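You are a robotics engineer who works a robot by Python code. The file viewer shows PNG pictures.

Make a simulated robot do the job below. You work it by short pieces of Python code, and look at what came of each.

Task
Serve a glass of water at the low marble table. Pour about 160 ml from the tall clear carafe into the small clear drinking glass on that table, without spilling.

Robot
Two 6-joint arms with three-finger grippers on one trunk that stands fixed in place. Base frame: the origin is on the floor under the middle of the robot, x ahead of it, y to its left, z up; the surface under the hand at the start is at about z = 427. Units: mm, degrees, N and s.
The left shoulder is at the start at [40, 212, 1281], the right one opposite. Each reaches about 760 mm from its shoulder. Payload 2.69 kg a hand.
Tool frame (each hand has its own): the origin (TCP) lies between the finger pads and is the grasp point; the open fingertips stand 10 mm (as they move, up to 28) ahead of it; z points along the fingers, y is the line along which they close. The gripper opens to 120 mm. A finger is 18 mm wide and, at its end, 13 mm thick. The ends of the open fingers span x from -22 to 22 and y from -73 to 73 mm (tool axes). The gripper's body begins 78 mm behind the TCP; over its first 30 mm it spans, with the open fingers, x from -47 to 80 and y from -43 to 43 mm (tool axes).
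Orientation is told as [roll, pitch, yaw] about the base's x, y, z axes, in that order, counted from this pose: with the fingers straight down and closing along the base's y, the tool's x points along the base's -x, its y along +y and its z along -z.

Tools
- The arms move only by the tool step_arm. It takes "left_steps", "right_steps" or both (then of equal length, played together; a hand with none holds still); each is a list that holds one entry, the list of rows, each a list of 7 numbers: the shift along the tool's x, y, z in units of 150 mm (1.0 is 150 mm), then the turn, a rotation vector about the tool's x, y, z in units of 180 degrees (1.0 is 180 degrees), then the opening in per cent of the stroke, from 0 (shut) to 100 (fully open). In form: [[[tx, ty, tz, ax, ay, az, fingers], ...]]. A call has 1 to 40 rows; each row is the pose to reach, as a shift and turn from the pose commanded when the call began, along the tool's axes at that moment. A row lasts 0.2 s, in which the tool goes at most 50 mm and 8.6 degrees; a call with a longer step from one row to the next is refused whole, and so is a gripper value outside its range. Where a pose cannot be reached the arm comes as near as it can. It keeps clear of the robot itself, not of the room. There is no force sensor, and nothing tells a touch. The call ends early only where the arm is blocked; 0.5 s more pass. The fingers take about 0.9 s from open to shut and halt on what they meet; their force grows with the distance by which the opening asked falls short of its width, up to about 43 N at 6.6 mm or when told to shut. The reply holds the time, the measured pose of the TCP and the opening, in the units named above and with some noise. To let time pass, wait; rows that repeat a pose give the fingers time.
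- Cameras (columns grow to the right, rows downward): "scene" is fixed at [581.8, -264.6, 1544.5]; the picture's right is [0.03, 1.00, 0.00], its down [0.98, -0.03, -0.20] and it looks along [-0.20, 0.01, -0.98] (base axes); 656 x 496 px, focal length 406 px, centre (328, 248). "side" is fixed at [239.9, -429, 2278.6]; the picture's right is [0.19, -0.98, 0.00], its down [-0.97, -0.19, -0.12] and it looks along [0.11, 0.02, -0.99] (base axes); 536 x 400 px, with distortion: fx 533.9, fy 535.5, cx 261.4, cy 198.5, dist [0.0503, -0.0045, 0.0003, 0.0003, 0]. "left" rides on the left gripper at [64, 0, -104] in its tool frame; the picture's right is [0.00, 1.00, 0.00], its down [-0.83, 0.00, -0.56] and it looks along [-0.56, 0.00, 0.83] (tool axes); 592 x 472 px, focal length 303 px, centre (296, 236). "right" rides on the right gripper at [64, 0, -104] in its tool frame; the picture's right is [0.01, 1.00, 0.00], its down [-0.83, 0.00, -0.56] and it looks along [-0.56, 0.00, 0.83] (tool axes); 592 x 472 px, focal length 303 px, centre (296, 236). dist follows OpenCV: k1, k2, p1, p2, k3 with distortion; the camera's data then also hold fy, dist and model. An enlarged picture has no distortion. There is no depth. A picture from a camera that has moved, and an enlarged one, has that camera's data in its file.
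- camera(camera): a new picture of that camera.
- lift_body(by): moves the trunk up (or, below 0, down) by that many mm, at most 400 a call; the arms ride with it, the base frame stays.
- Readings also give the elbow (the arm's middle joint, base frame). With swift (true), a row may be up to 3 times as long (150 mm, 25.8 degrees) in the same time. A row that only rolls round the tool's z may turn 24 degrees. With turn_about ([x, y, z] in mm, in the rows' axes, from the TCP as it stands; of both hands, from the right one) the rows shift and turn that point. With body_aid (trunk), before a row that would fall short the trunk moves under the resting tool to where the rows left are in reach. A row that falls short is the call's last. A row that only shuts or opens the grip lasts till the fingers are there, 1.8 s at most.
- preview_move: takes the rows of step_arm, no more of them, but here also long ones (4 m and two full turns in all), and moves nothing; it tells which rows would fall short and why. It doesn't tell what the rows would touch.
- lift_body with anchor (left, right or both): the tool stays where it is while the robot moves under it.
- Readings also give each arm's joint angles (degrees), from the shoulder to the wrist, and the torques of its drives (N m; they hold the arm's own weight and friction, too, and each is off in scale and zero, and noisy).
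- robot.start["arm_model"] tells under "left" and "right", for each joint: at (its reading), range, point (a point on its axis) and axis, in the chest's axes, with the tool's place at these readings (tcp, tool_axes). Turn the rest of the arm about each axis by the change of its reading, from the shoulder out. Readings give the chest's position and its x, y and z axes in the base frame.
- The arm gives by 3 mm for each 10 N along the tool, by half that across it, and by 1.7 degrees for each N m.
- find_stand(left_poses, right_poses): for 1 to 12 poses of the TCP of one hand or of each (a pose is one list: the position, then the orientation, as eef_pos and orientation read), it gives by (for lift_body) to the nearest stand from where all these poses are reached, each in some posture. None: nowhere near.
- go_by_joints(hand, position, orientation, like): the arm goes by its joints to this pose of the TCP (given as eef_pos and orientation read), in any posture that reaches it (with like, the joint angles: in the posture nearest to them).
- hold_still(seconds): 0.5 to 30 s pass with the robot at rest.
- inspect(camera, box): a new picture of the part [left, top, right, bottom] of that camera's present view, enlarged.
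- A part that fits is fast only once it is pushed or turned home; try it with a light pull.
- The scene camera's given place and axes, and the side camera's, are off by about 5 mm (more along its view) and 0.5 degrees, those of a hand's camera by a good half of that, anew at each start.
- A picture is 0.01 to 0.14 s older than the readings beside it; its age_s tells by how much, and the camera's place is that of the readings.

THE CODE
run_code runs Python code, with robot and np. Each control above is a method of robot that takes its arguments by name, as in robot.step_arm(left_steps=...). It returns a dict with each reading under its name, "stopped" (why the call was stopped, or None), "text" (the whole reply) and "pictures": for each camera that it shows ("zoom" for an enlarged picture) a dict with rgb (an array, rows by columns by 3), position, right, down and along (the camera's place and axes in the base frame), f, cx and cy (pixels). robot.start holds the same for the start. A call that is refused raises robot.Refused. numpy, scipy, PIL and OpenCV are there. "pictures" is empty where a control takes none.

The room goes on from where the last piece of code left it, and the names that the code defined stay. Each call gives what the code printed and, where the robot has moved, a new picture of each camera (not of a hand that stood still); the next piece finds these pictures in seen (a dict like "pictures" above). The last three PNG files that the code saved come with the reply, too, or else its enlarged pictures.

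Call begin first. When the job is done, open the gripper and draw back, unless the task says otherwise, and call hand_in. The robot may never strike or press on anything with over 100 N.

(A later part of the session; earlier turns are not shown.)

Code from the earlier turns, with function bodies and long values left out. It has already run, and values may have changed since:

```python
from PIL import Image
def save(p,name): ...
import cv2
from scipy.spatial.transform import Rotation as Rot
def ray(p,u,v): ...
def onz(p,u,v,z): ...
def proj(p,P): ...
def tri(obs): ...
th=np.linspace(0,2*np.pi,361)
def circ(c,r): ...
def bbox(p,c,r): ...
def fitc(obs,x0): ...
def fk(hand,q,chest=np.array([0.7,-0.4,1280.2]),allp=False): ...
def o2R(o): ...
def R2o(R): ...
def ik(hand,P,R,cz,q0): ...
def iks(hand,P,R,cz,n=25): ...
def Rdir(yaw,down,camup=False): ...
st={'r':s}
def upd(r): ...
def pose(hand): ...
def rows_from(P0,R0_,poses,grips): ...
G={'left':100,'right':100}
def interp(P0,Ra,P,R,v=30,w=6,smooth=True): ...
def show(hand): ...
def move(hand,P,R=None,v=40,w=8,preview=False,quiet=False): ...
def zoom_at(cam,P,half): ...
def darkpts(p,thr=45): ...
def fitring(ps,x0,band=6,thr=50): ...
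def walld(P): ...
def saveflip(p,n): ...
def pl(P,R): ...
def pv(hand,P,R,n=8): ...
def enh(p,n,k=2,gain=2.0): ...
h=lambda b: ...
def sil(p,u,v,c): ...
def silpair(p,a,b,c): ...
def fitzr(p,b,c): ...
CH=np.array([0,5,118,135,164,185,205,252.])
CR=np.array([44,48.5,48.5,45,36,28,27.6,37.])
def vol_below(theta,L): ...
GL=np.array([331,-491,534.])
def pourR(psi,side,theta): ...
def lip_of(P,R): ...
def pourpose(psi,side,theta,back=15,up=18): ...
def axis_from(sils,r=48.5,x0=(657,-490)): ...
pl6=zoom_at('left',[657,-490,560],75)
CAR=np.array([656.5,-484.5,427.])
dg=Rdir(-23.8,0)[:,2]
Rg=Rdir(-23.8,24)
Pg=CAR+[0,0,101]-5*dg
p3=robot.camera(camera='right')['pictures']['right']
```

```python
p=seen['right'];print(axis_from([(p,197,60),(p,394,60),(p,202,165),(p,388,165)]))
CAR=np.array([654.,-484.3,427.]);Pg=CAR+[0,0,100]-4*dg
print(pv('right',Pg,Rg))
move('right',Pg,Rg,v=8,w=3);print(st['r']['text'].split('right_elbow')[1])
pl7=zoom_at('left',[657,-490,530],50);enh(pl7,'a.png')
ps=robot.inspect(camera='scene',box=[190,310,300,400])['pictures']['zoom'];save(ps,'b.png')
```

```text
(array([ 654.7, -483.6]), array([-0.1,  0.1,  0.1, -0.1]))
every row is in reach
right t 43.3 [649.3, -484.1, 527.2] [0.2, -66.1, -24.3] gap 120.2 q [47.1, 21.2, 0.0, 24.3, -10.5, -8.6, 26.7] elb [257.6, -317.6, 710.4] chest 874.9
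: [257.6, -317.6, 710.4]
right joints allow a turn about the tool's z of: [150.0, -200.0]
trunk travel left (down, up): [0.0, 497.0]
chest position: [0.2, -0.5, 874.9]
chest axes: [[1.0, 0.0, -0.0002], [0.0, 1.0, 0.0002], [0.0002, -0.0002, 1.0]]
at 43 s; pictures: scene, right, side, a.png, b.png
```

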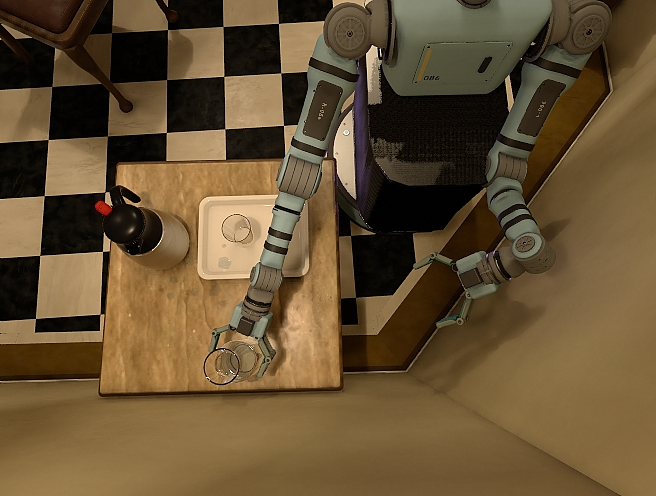

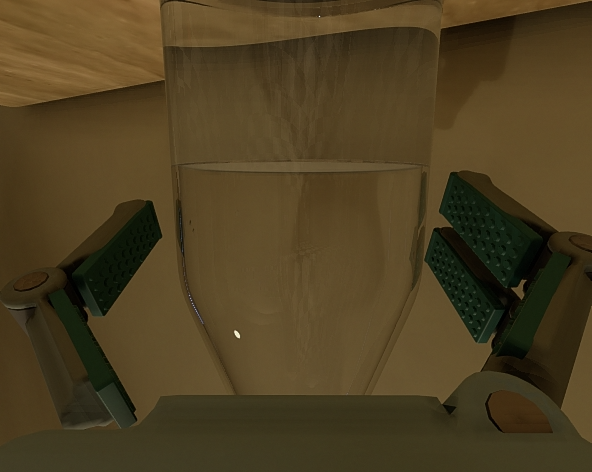

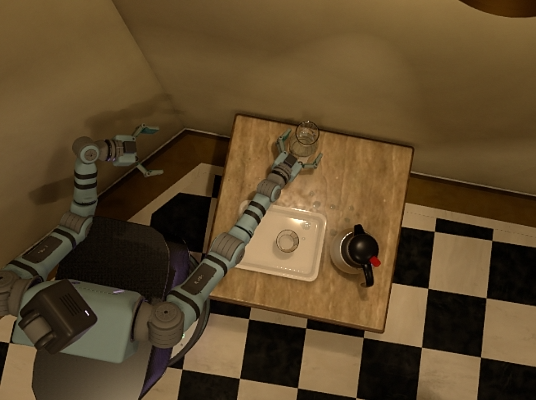

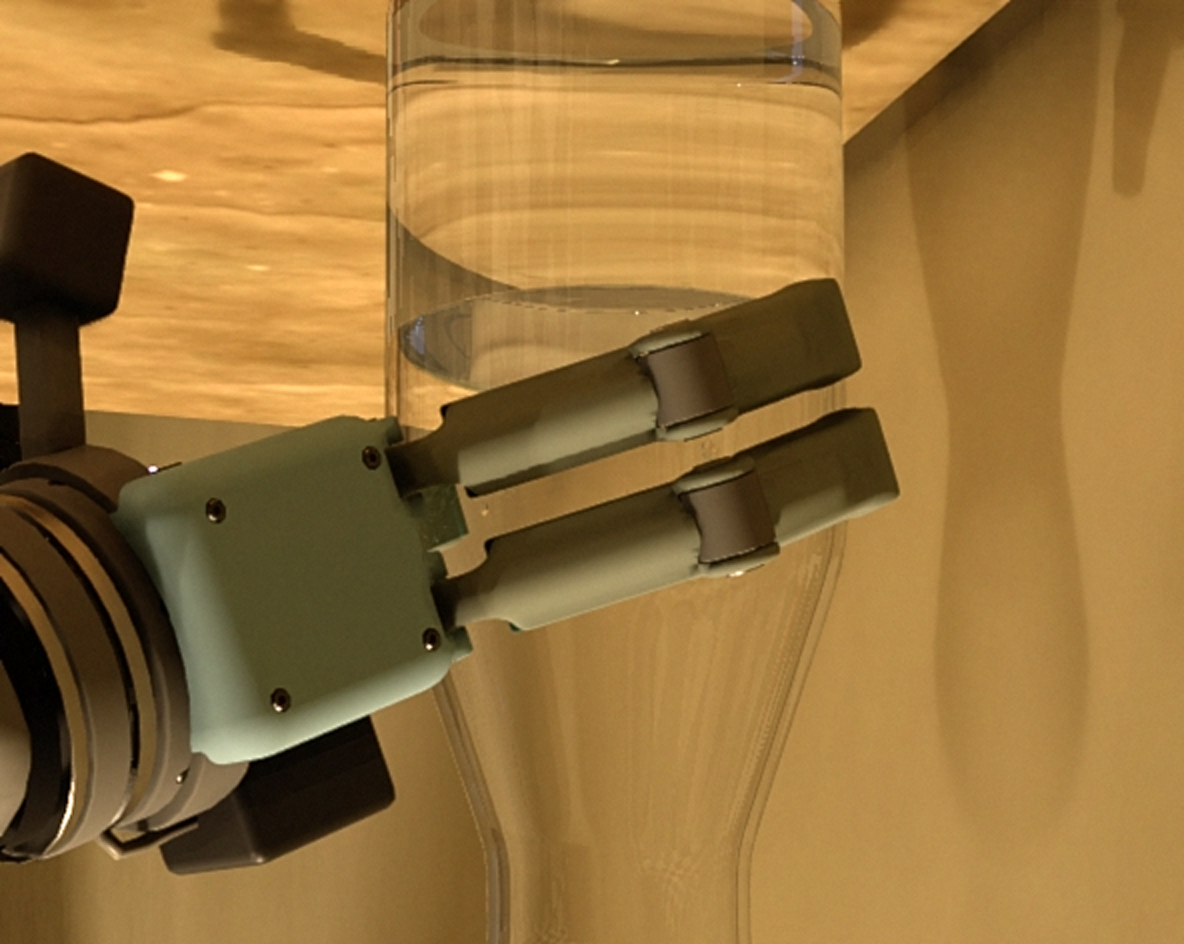

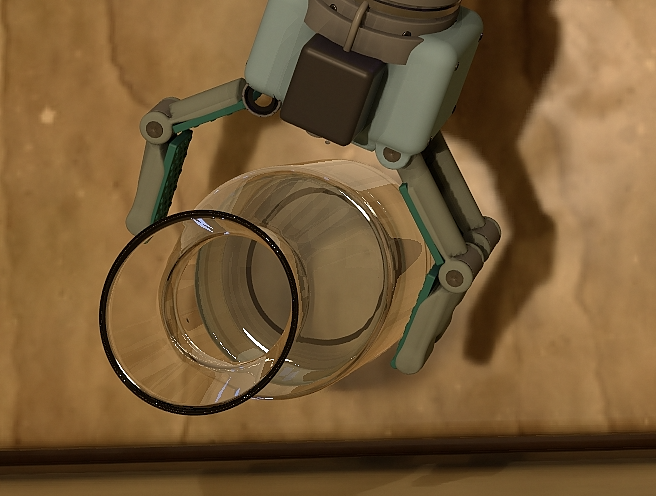

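```python
P0,Ra=pose('right');T=P0+1.5*Ra[:,1]+3*dg
print(pv('right',T,Ra))
move('right',T,Ra,v=2)
def grip(hand,seq):
    r=upd(robot.step_arm(**{hand+'_steps':[[[0,0,0,0,0,0,float(g)] for g in seq]]}));G[hand]=seq[-1];show(hand);print(r[hand+'_joint torques'])
grip('right',[94,89,86,83,80,77,74,70,65,60,60,60])
ps=robot.inspect(camera='scene',box=[190,310,300,400])['pictures']['zoom'];save(ps,'b.png')
```

```text
every row is in reach
right t 44.0 [651.7, -485.1, 527.1] [0.3, -66.1, -24.3] gap 120.2 q [50.6, 21.0, 0.0, 17.1, -16.3, -4.7, 31.4] elb [269.3, -316.5, 721.0] chest 874.9
right t 48.6 [652.2, -483.1, 527.5] [-0.3, -66.2, -23.5] gap 96.8 q [51.3, 20.9, 0.0, 15.8, -19.9, -4.0, 34.4] elb [273.3, -318.5, 725.9] chest 875.0
[14.68, 3.91, -0.11, 4.85, 0.15, 1.12, 0.02]
at 49 s; pictures: scene, right, side, b.png
```

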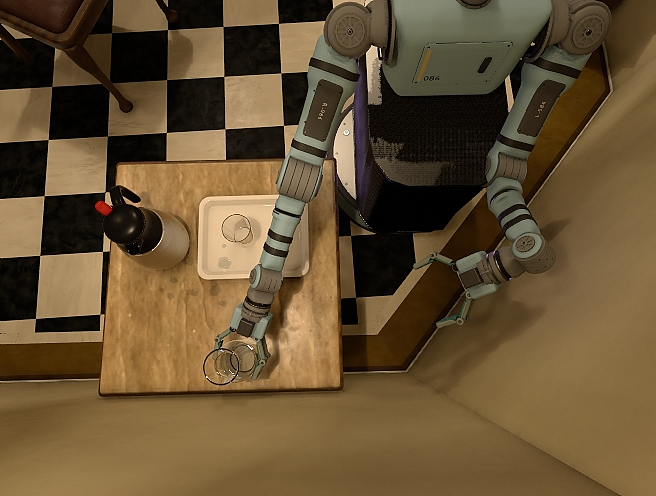

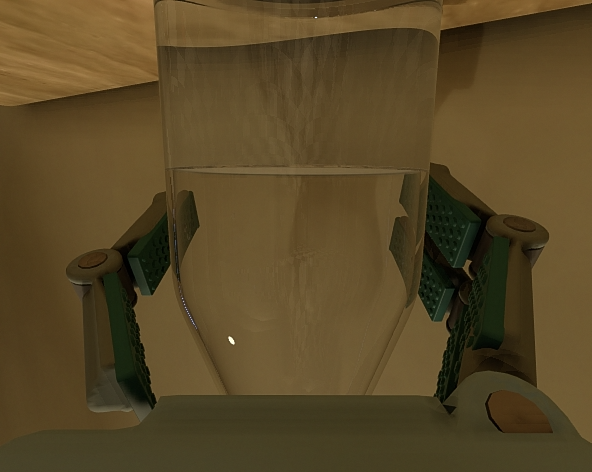

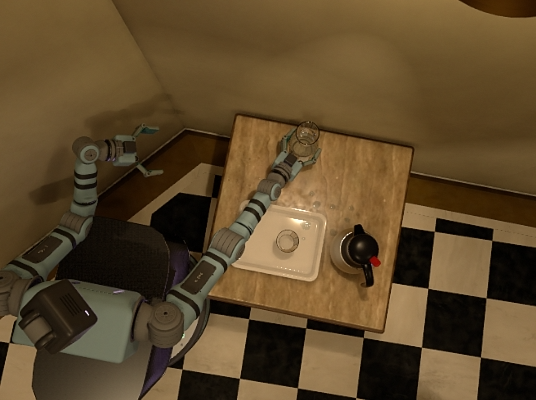

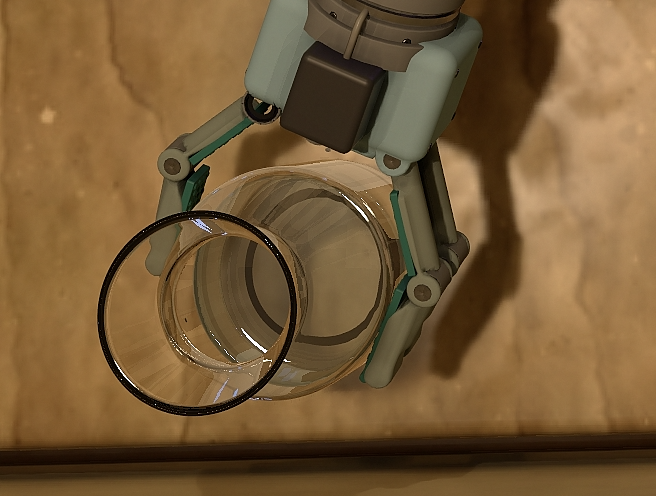

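```python
P0,Ra=pose('right');Pgr=P0.copy();Rgr=Ra.copy()
move('right',P0+[0,0,22]-2*dg,Ra,v=4)
upd(robot.hold_still(seconds=1));show('right');print(st['r']['right_joint torques'])
pl7=zoom_at('left',[655,-485,570],80);enh(pl7,'a.png')
```

```text
right t 51.6 [650.9, -481.8, 549.8] [-0.4, -65.9, -23.5] gap 96.8 q [42.7, 22.1, 0.0, 38.7, -3.2, -18.9, 20.9] elb [245.4, -322.6, 693.1] chest 872.8
right t 52.6 [650.8, -482.1, 549.8] [-0.4, -66.0, -23.5] gap 96.8 q [42.7, 22.2, 0.0, 38.6, -3.2, -18.8, 21.0] elb [245.4, -322.6, 693.1] chest 872.8
[20.23, 6.51, -0.23, 10.31, -0.31, 3.09, 0.11]
at 53 s; pictures: scene, right, side, a.png
```

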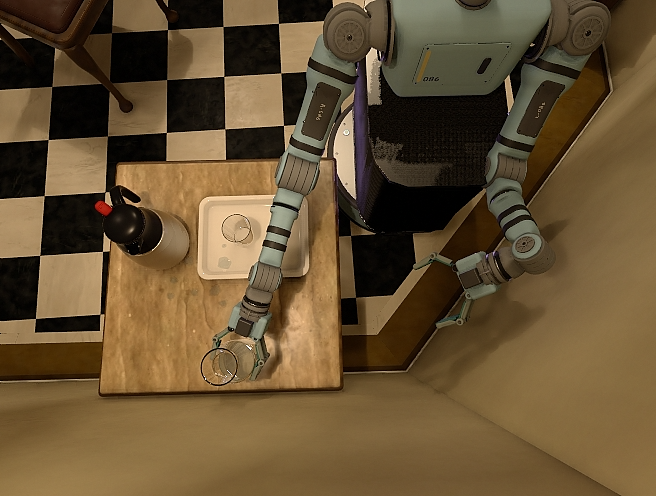

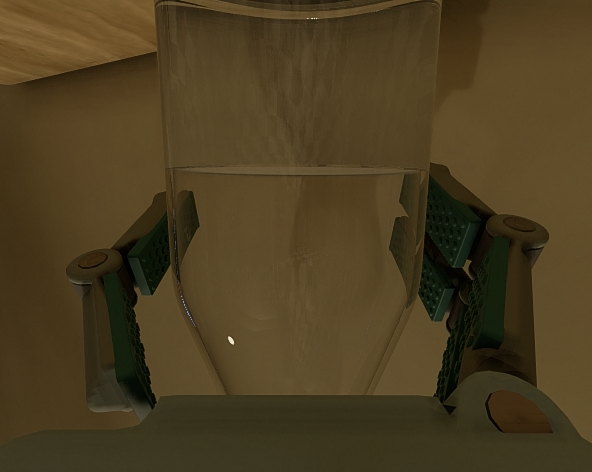

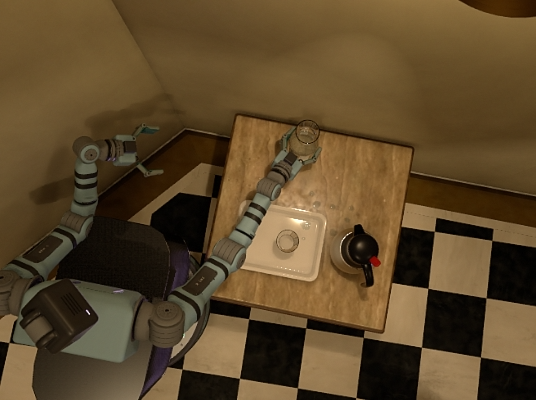

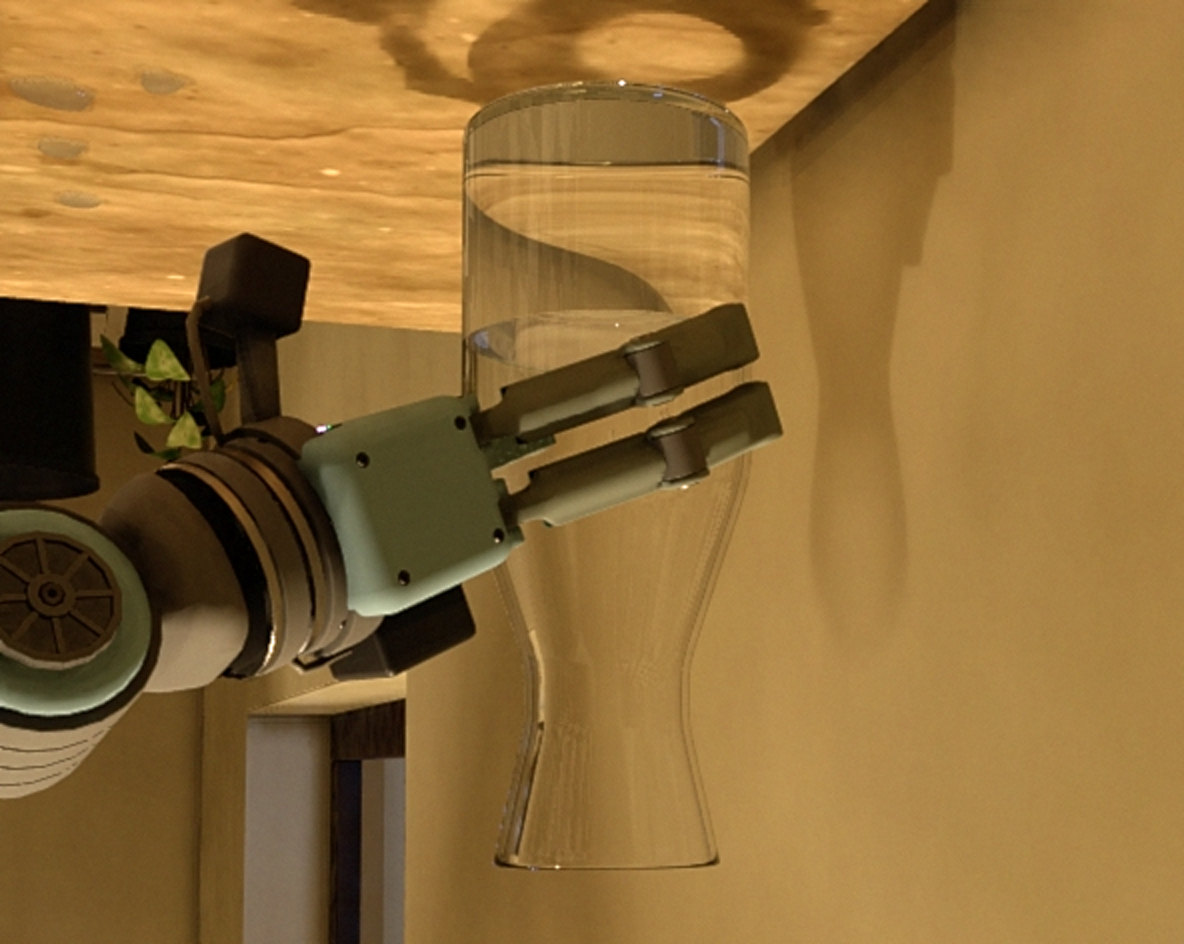

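```python
ref_hold=seen['right']
u_t=Rgr.T@np.array([0,0,1.]); base_t=Rgr.T@(CAR-Pgr); print(u_t*100,base_t, base_t+100*u_t)
def Rup(psi): return Rot.from_euler('z',psi+23.5,degrees=True).as_matrix()@Rgr
print(pv('right',[540,-440,590],Rup(-35)))
move('right',[540,-440,590],Rup(-35),v=14,w=3)
upd(robot.lift_body(by=70));upd(robot.lift_body(by=70));show('right');show('left')
```

```text
[-91.5  -0.2 -40.4] [91.1 -0.2 42.5] [-0.4 -0.4  2.2]
every row is in reach
right t 55.9 [541.3, -440.1, 589.5] [-0.1, -65.9, -35.3] gap 96.8 q [16.6, 21.3, 0.0, 94.7, -19.3, -57.8, 42.1] elb [144.5, -318.3, 620.4] chest 872.8
right t 58.7 [541.5, -440.8, 729.1] [-0.2, -65.8, -35.3] gap 96.8 q [16.5, 21.3, 0.0, 94.6, -19.3, -57.7, 42.2] elb [142.1, -321.1, 762.3] chest 1013.5
left t 58.7 [514.5, -36.7, 793.9] [0.2, -49.9, -69.9] gap 120.1 q [40.6, -15.2, 0.0, 85.2, 31.6, -98.4, -49.6] elb [248.8, 138.2, 817.3] chest 1013.5
at 59 s; pictures: scene, right, left, side
```

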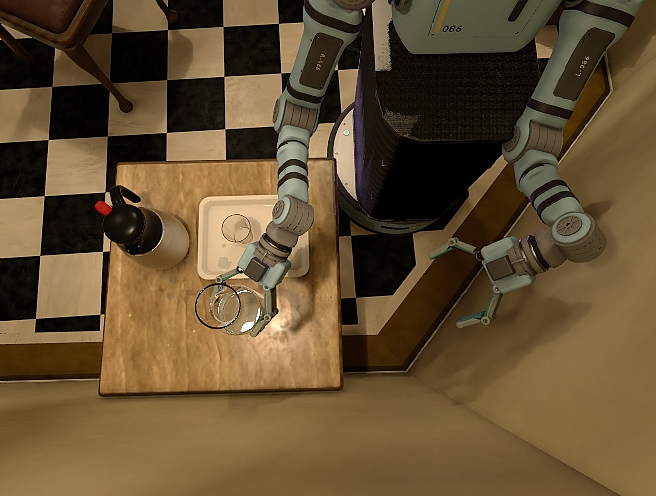

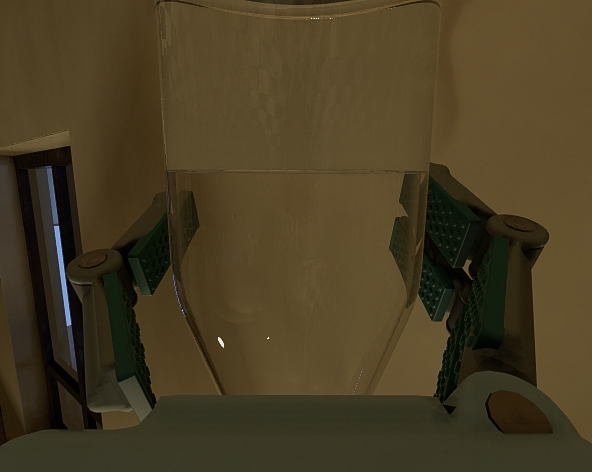

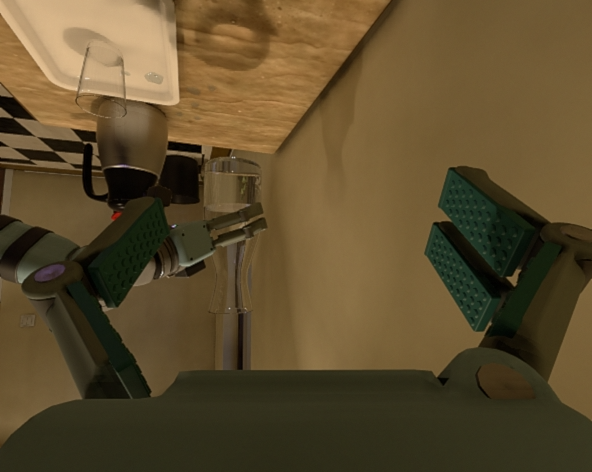

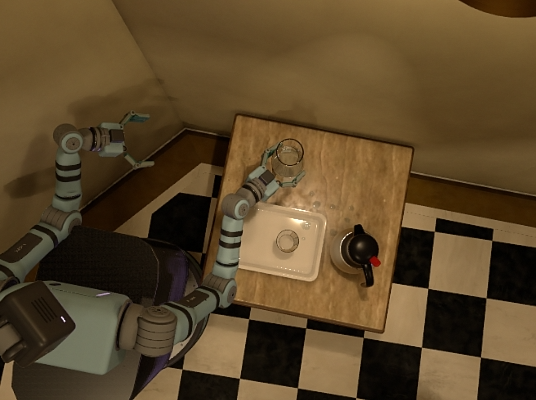

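```python
cz=1013.5
for W in [(430,145,700),(430,145,720),(420,150,690)]:
    R=Rdir(-100,38);P=np.array(W)+220*R[:,2]
    q,e=ik('left',P,R,cz,st['r']['left_joint angles']);print(W,P,q,round(e,1),walld(fk('left',q,np.array([0,0,cz]),True)[2][3:]),pv('left',P,R))
def pourR(psi,side,theta):
    d=Rdir(psi,0)[:,2]; m=np.cross([0,0,1],d)*side
    return Rot.from_rotvec(np.cross([0,0,1],m)*np.radians(theta)).as_matrix()@Rup(psi),m
def pvpath(hand,way):
    P0,Ra=pose(hand)
    return robot.preview_move(**{hand+'_steps':[rows_from(P0,Ra,way,[G[hand]]*len(way))]})['text']
psi=-80
Pp,Rp=pourpose(psi,1,80);print(Pp)
way=[(np.array([420,-470,700.]),Rup(-50)),(np.array([300,-500,690.]),Rup(-68)),(np.array([190,-515,680.]),Rup(psi)),(np.array([165,-518,620.]),pourR(psi,1,25)[0]),(Pp+[0,0,25],pourR(psi,1,55)[0]),(Pp,Rp),pourpose(psi,1,88)]
print(pvpath('right',way))
q=np.array(st['r']['right_joint angles'])
for P,R in way:
    q,e=ik('right',P,R,cz,q);pts=fk('right',q,np.array([0,0,cz]),True)[2];print(q,round(e,1),pts[3],pts[5])
```

```text
(430, 145, 700) [399.9 -25.7 564.6] [  28.    -8.2    0.    51.2   44.4  -87.3 -101.1] 0.0 [239.2 201.7 109.6 147. ] every row is in reach
(430, 145, 720) [399.9 -25.7 584.6] [ 26.6  -8.7   0.   58.4  43.9 -91.4 -97. ] 0.0 [244.8 204.5 109.6 147. ] every row is in reach
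(420, 150, 690) [389.9 -20.7 554.6] [  25.9   -7.7    0.    52.5   44.7  -87.1 -102.2] 0.0 [242.9 205.1 112.3 149.7] every row is in reach
[ 162.7 -518.5  561.8]
every row is in reach
[ -2.8  25.7   0.  110.4 -30.1 -70.1  61.7] 0.0 [  54.8 -339.2  748.6] [ 290.6 -314.4  788.9]
[-17.6  30.9   0.  120.6 -35.8 -87.9  79.1] 0.0 [  -9.9 -362.3  765.5] [ 224.9 -312.2  778.9]
[-34.8  37.5   0.  127.3 -35.1 -99.6  97.9] 0.0 [ -69.9 -390.5  806.9] [ 155.5 -315.8  768.9]
[-28.5  25.    0.  110.1 -45.1 -94.9  75.7] 0.0 [ -62.4 -336.   767. ] [ 167.4 -312.3  700.1]
[-17.6  17.    0.   89.  -57.4 -94.8  53. ] 0.0 [ -18.6 -297.4  738. ] [ 199.4 -306.8  636.8]
[ -7.9  12.7   0.   64.8 -68.1 -94.   42. ] 0.0 [  28.  -276.4  726.6] [ 213.4 -304.3  576.1]
[ -8.5  13.    0.   68.2 -70.6 -96.9  31.9] 0.0 [  24.9 -277.8  727.1] [ 217.4 -303.6  585.3]
at 59 s; pictures: scene, side
```

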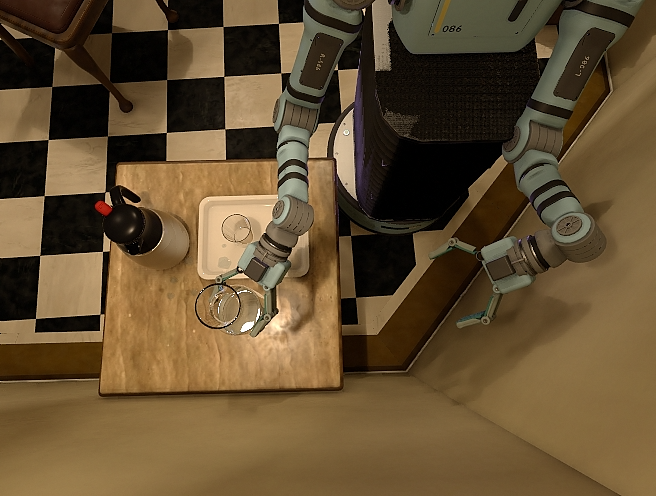

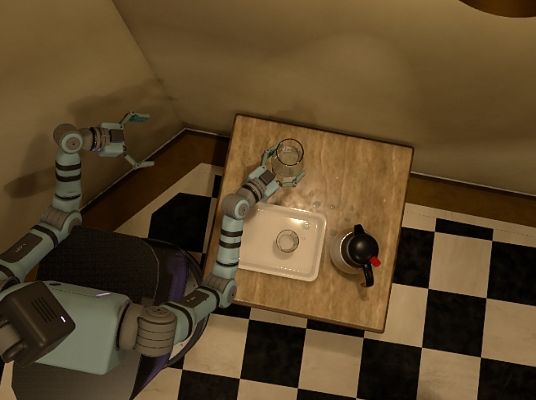

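```python
R=Rdir(-100,38);P=np.array([425,145,705])+220*R[:,2]
move('left',P,R,v=25,w=5)
move('right',[360,-485,698],Rup(-59),v=16,w=3)
move('right',[180,-516,680],Rup(-80),v=16,w=3)
```

```text
left t 62.4 [394.8, -24.2, 569.3] [0.2, -52.2, -100.1] gap 120.1 q [25.6, -8.2, 0.0, 56.4, 44.5, -89.2, -99.4] elb [190.3, 170.7, 763.7] chest 1013.4
right t 67.0 [360.7, -485.4, 698.4] [0.0, -66.6, -59.3] gap 96.8 q [-10.2, 27.8, 0.0, 116.9, -34.4, -79.3, 70.0] elb [23.8, -351.7, 752.3] chest 1013.4
right t 71.2 [179.0, -514.8, 679.5] [-0.7, -66.1, -79.7] gap 96.8 q [-37.5, 38.6, 0.0, 128.4, -34.9, -99.9, 100.0] elb [-77.8, -394.9, 818.4] chest 1013.4
at 71 s; pictures: scene, right, left, side
```

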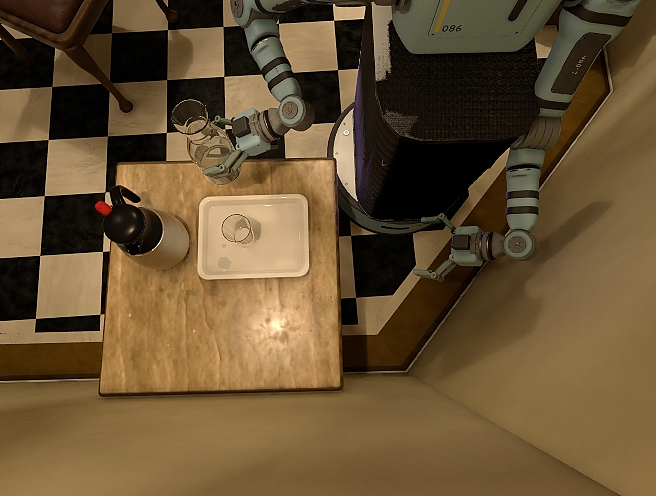

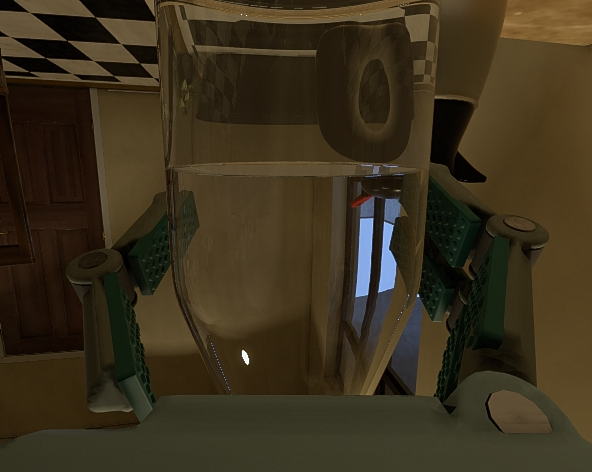

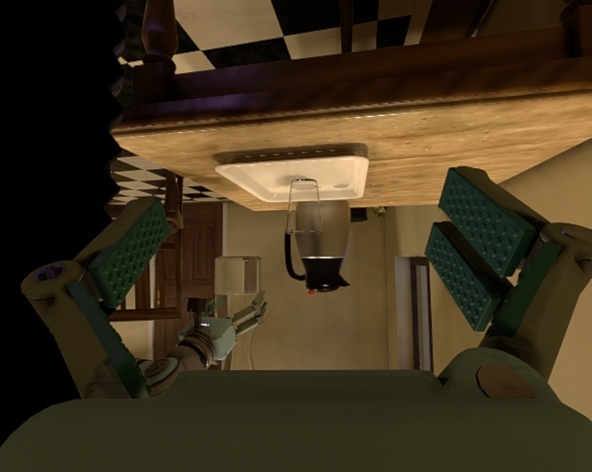

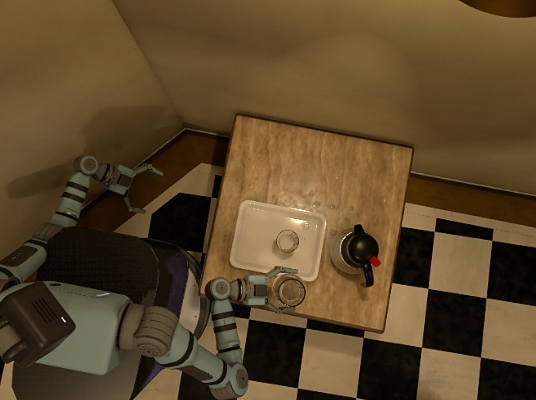

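```python
move('right',[165,-518,620],pourR(psi,1,25)[0],v=16,w=3)
move('right',Pp+[0,0,22],pourR(psi,1,62)[0],v=16,w=2.5)
upd(robot.hold_still(seconds=2));show('right');print(st['r']['right_joint torques'])
def tilt_of(R): return np.degrees(np.arccos((R@u_t)[2]))
def carafe_pts(P,R,hs=None):
    u=R@u_t;b=P+R@base_t;e1=np.cross(u,[0,1,0]);e1/=np.linalg.norm(e1);e2=np.cross(u,e1)
    return [b+u*h_+r_*(np.outer(np.cos(th),e1)+np.outer(np.sin(th),e2)) for h_,r_ in zip(CH,CR) if hs is None or h_ in hs]
def overlay(p,curves,n,k=2,gain=1.7,flip=False):
    im=cv2.resize(np.clip(p['rgb'].astype(float)*gain,0,255).astype(np.uint8),None,fx=k,fy=k,interpolation=cv2.INTER_CUBIC)
    for c in curves:
        for u,v in proj(p,c[::10])*k: cv2.circle(im,(int(u),int(v)),1,(0,255,255),-1)
    Image.fromarray(im[::-1,::-1] if flip else im).save(n)
def look(half=75,ctr=(240,-505,560)):
    P,R=pose('right');print('tilt',round(tilt_of(R),2),'lip',lip_of(P,R))
    cs=carafe_pts(P,R,[5,118,252])+[circ(GL,36.8)]
    a=zoom_at('left',ctr,half);overlay(a,cs,'a.png',flip=True)
    b=zoom_at('scene',(290,-495,560),45);overlay(b,cs,'b.png',gain=1.2)
    c=zoom_at('side',(290,-495,560),36);overlay(c,cs,'c.png',gain=1.5)
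    return a,b,c
V=look()
```

```text
right t 74.2 [164.6, -517.9, 619.2] [-49.1, -56.2, -36.6] gap 96.8 q [-28.4, 24.9, 0.0, 110.0, -45.2, -94.8, 75.9] elb [-63.0, -339.0, 768.5] chest 1013.4
right t 78.9 [162.0, -517.8, 584.1] [-78.0, -25.6, -16.7] gap 96.8 q [-15.5, 15.8, 0.0, 84.8, -60.2, -95.4, 48.1] elb [-10.0, -291.5, 734.3] chest 1013.4
right t 80.9 [162.3, -517.5, 583.8] [-78.4, -25.4, -16.5] gap 96.8 q [-15.3, 15.6, 0.0, 84.3, -60.6, -95.3, 48.3] elb [-9.4, -291.4, 734.6] chest 1013.4
[3.01, 7.87, -0.23, 5.46, -3.35, -1.45, -0.13]
tilt 62.12 lip [ 311.4 -493.3  622.3]
at 81 s; pictures: scene, right, side, a.png, b.png, c.png
```

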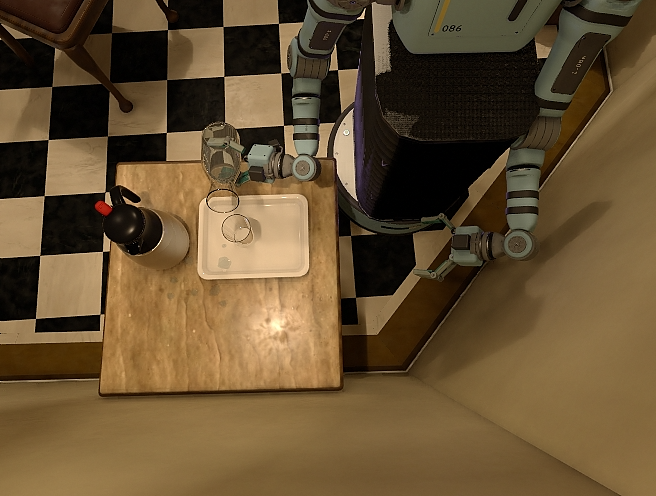

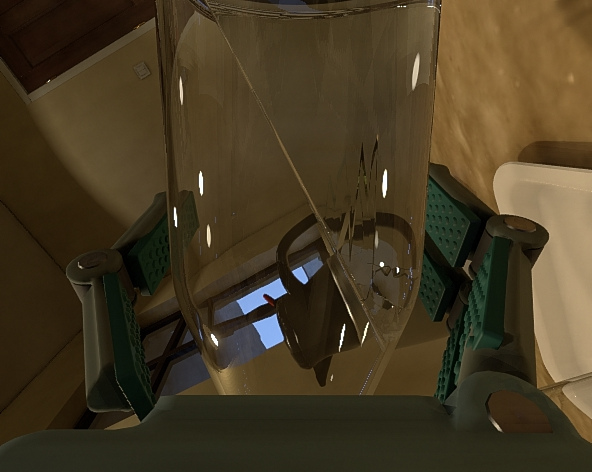

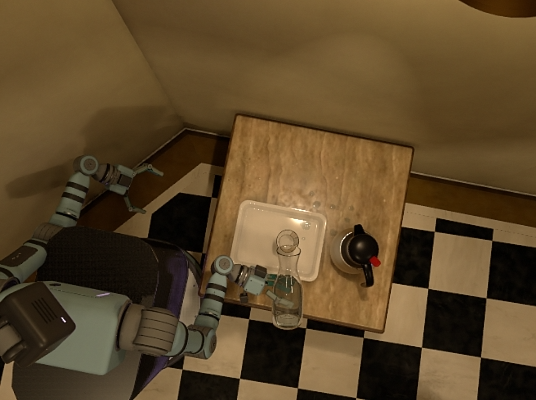

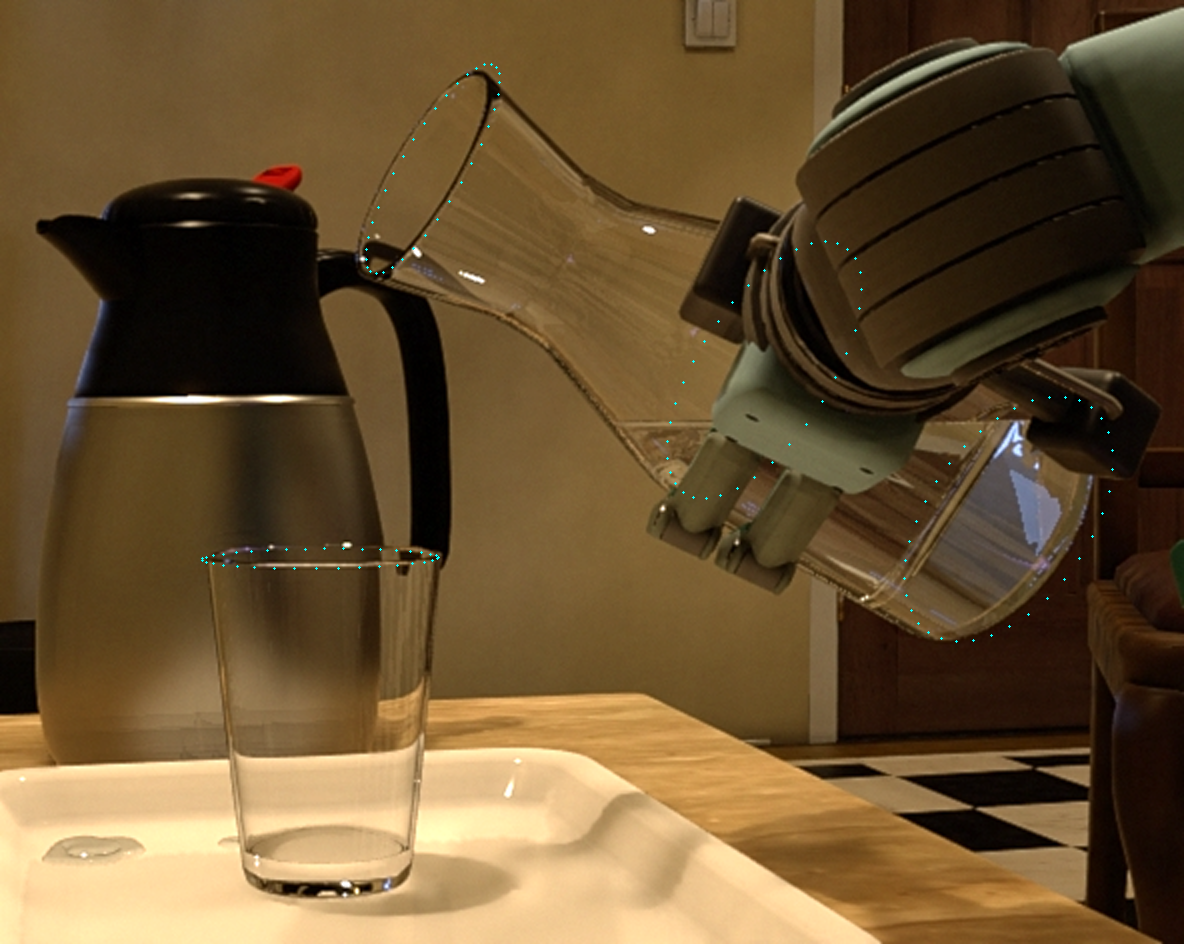

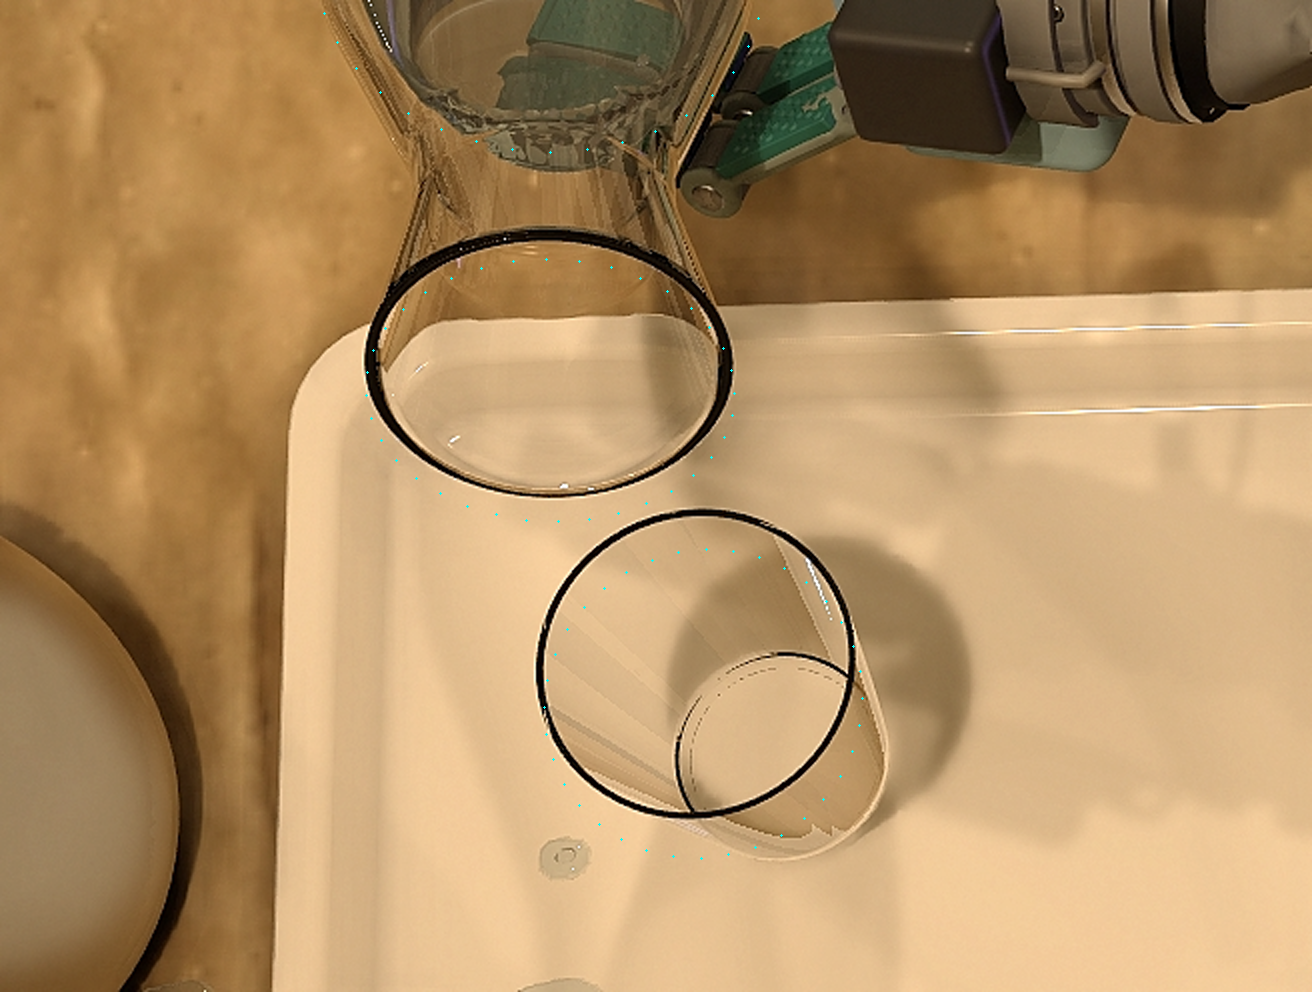

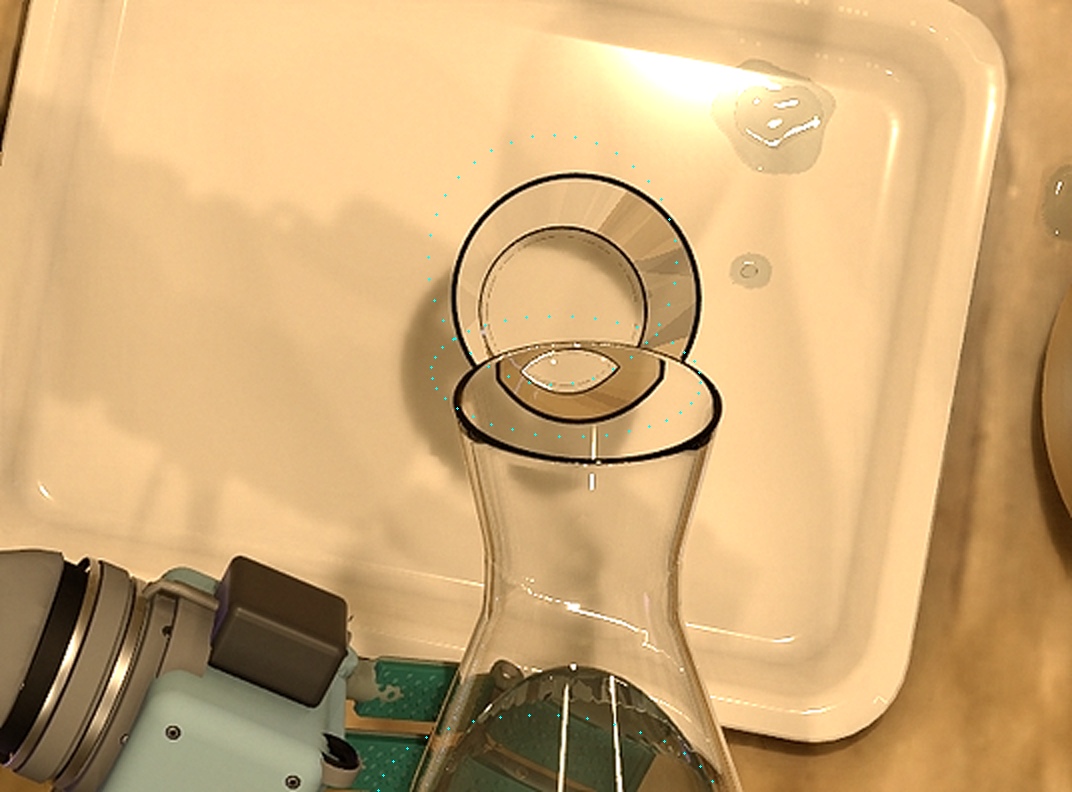

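```python
BACK,UP=18,16
P,R=pourpose(psi,1,70,back=BACK,up=35);move('right',P,R,v=8,w=1.2)
P,R=pourpose(psi,1,73.5,back=BACK,up=UP);move('right',P,R,v=4,w=0.6)
upd(robot.hold_still(seconds=2));show('right')
V=look(half=50,ctr=(285,-500,520))
```

```text
right t 83.2 [161.1, -518.8, 552.9] [-81.6, -18.0, -15.1] gap 96.8 q [-10.2, 13.3, 0.0, 69.1, -64.5, -91.9, 49.5] elb [20.3, -279.2, 729.1] chest 1013.4
right t 85.2 [159.8, -521.2, 540.6] [-83.5, -15.3, -14.6] gap 96.8 q [-7.2, 12.7, 0.0, 61.0, -66.4, -90.8, 51.2] elb [30.2, -277.5, 724.3] chest 1013.4
right t 87.3 [159.6, -521.1, 540.3] [-83.5, -15.2, -14.7] gap 96.8 q [-7.3, 12.7, 0.0, 61.2, -66.3, -90.8, 51.0] elb [30.3, -276.2, 725.8] chest 1013.4
tilt 73.38 lip [ 313.2 -496.1  548.5]
at 87 s; pictures: scene, right, side, a.png, b.png, c.png
```

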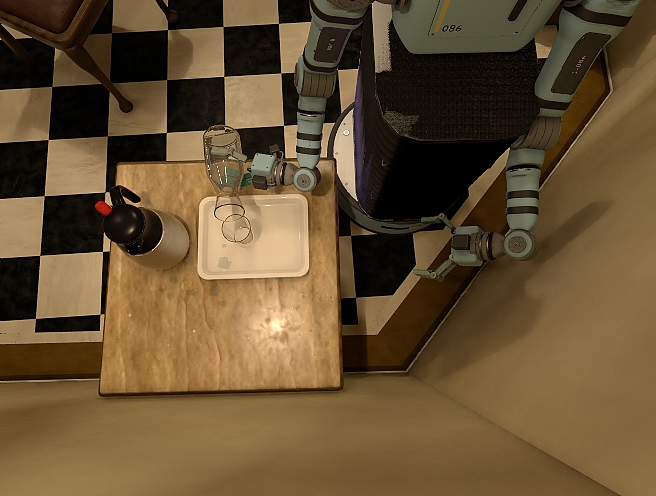

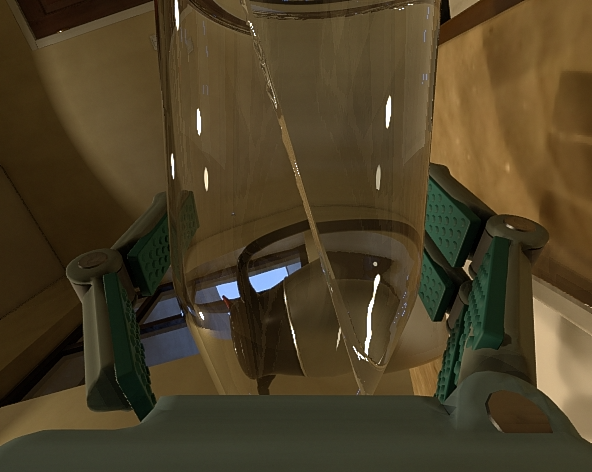

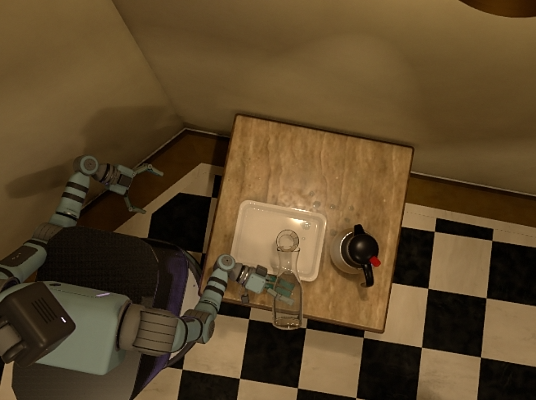

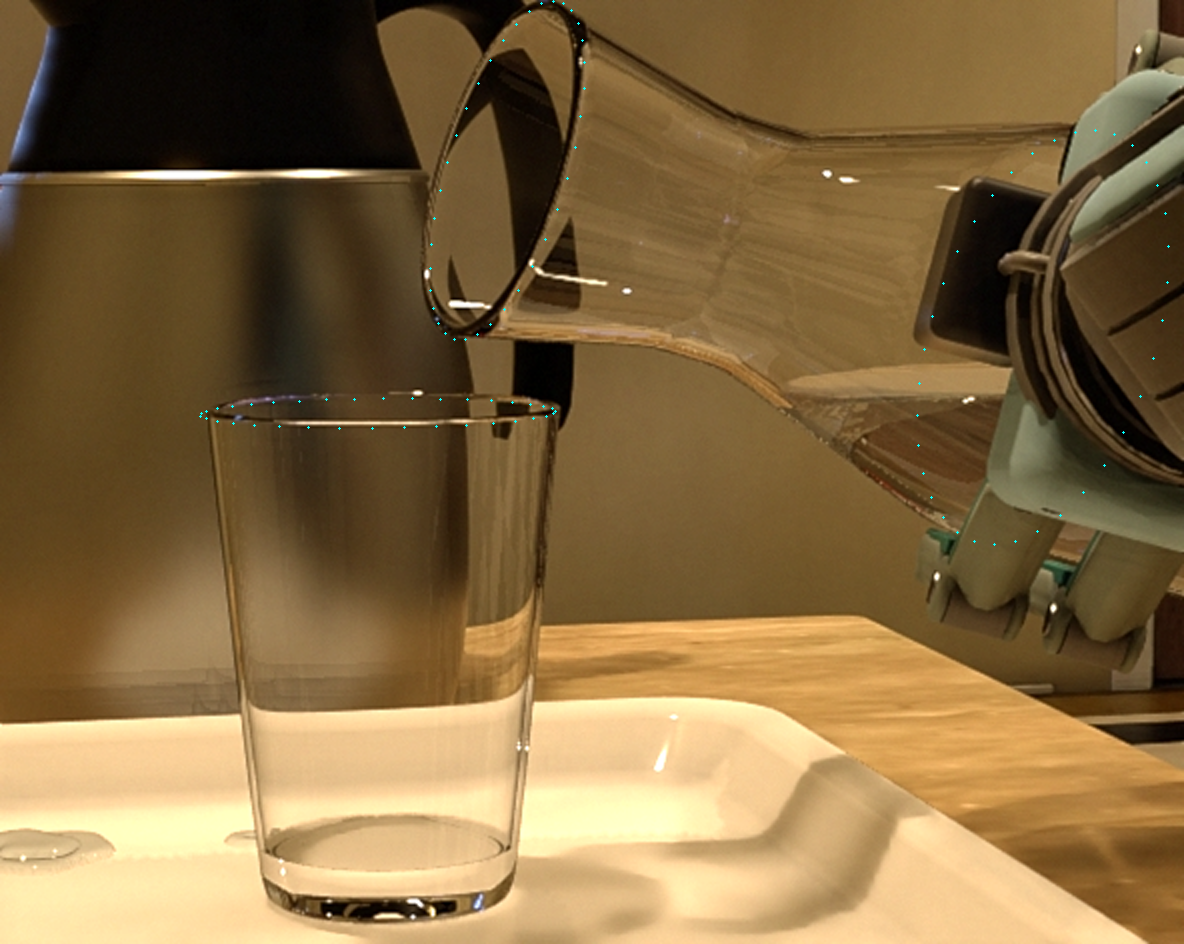

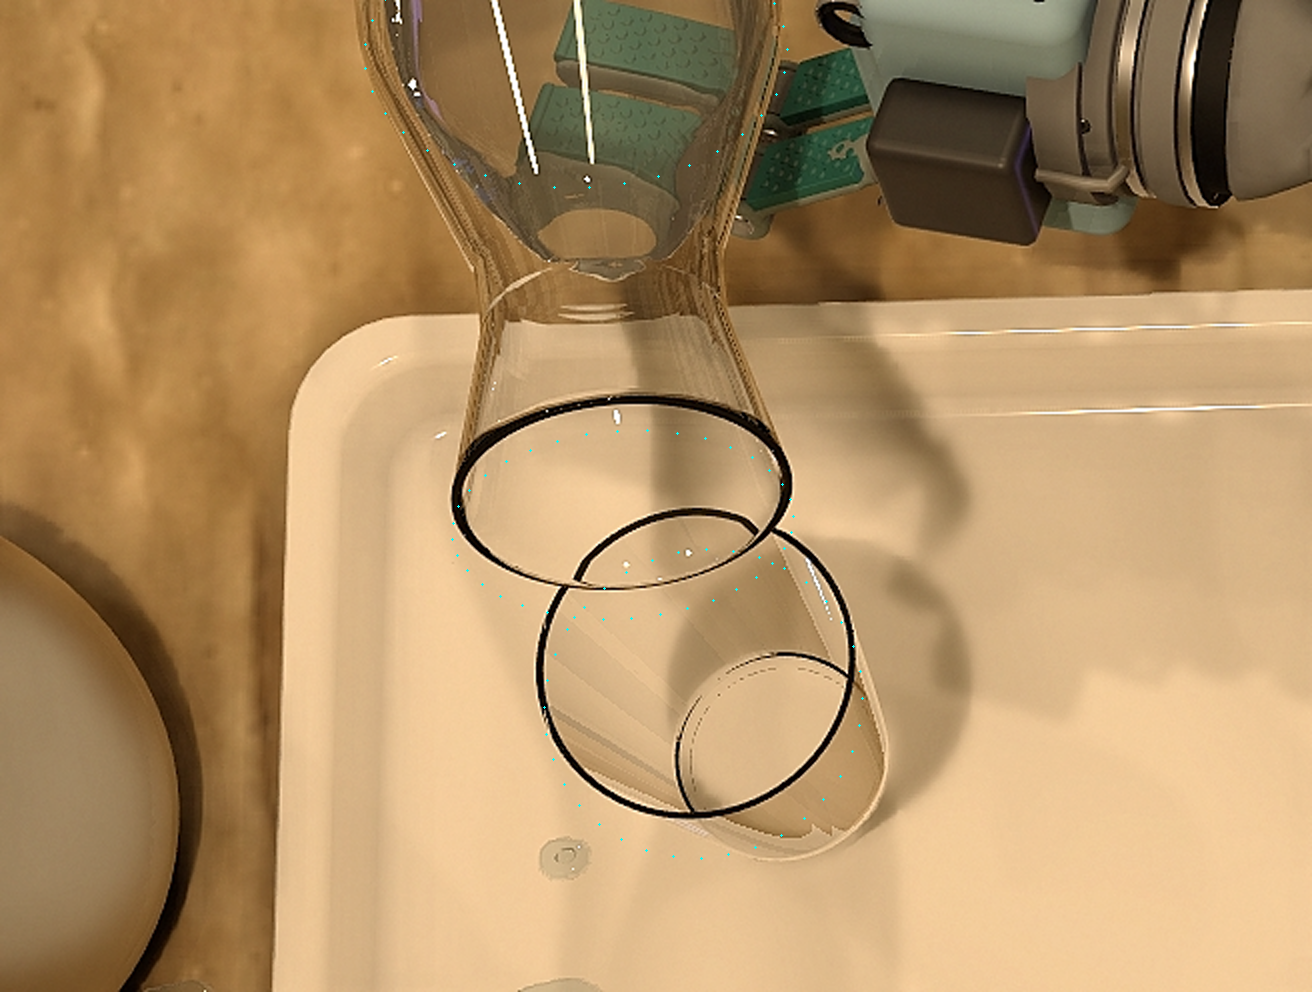

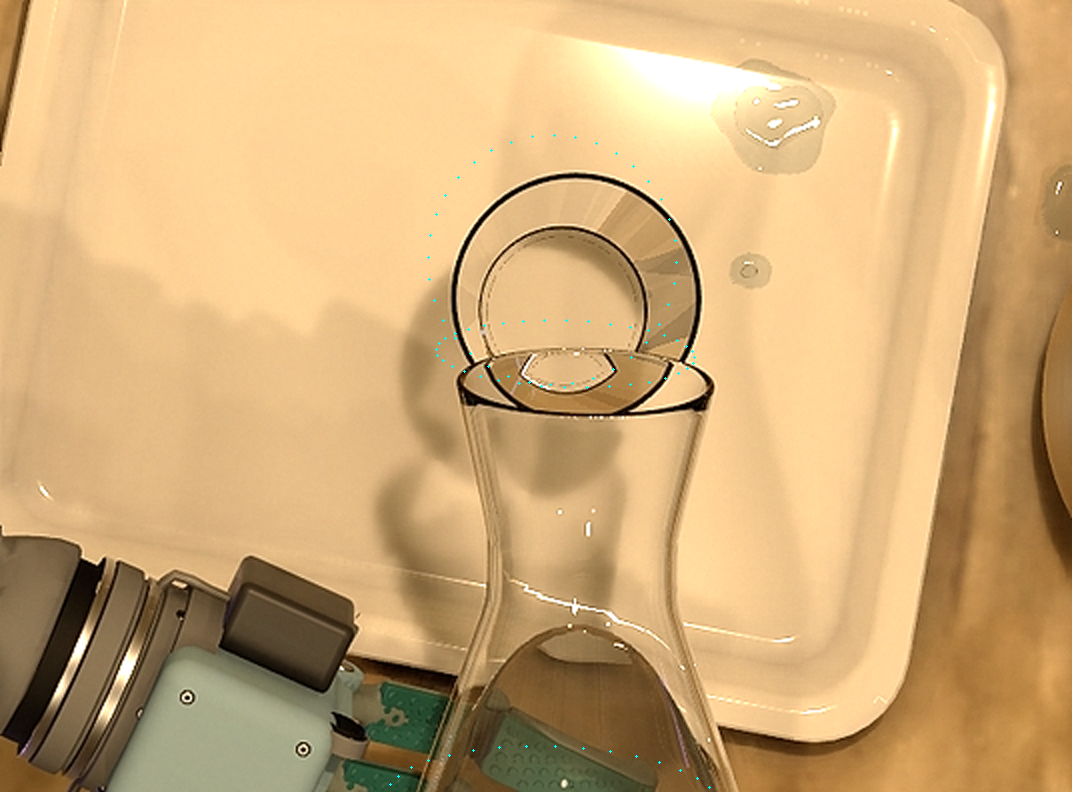

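```python
P,R=pose('right'); lip_t=R.T@(lip_of(P,R)-P); print(lip_t)
dvec=Rdir(psi,0)[:,2]; mvec=np.cross([0,0,1],dvec); AX=np.cross([0,0,1],mvec)
def tiltby(seq,shift=(0,0,0)):
    """turn about the lip by the listed total angles (deg), one per row"""
    P0,Ra=pose('right'); L=P0+Ra@lip_t; ps=[]
    for i,a in enumerate(seq):
        R=Rot.from_rotvec(AX*np.radians(a)).as_matrix()@Ra
        ps.append((L+np.array(shift)*(i+1)/len(seq)-R@lip_t,R))
    r=upd(robot.step_arm(right_steps=[rows_from(P0,Ra,ps,[G['right']]*len(ps))]))
    P,R=pose('right'); return r['time_s'],round(tilt_of(R),2),(P+R@lip_t).round(1)
sm=lambda n:[3*t*t-2*t**3 for t in np.arange(1,n+1)/n]
print(tiltby([3.6*x for x in sm(12)],shift=(2,2.5,0)))
upd(robot.hold_still(seconds=1.5))
V=look(half=50,ctr=(285,-500,520))
pc=robot.camera(camera='left')['pictures']['left'];print(proj(pc,[[331,-491,435],[331,-491,560],[380,-491,500],[270,-491,500]]))
```

```text
[-139.5   36.3  -59.4]
(90.1, np.float64(77.16), array([ 315.5, -493.8,  548.2]))
tilt 77.16 lip [ 315.5 -493.8  548.2]
[[304.7 182.6]
 [305.3 245.6]
 [330.  214.3]
 [274.8 216. ]]
at 92 s; pictures: scene, right, side, a.png, b.png, c.png
```

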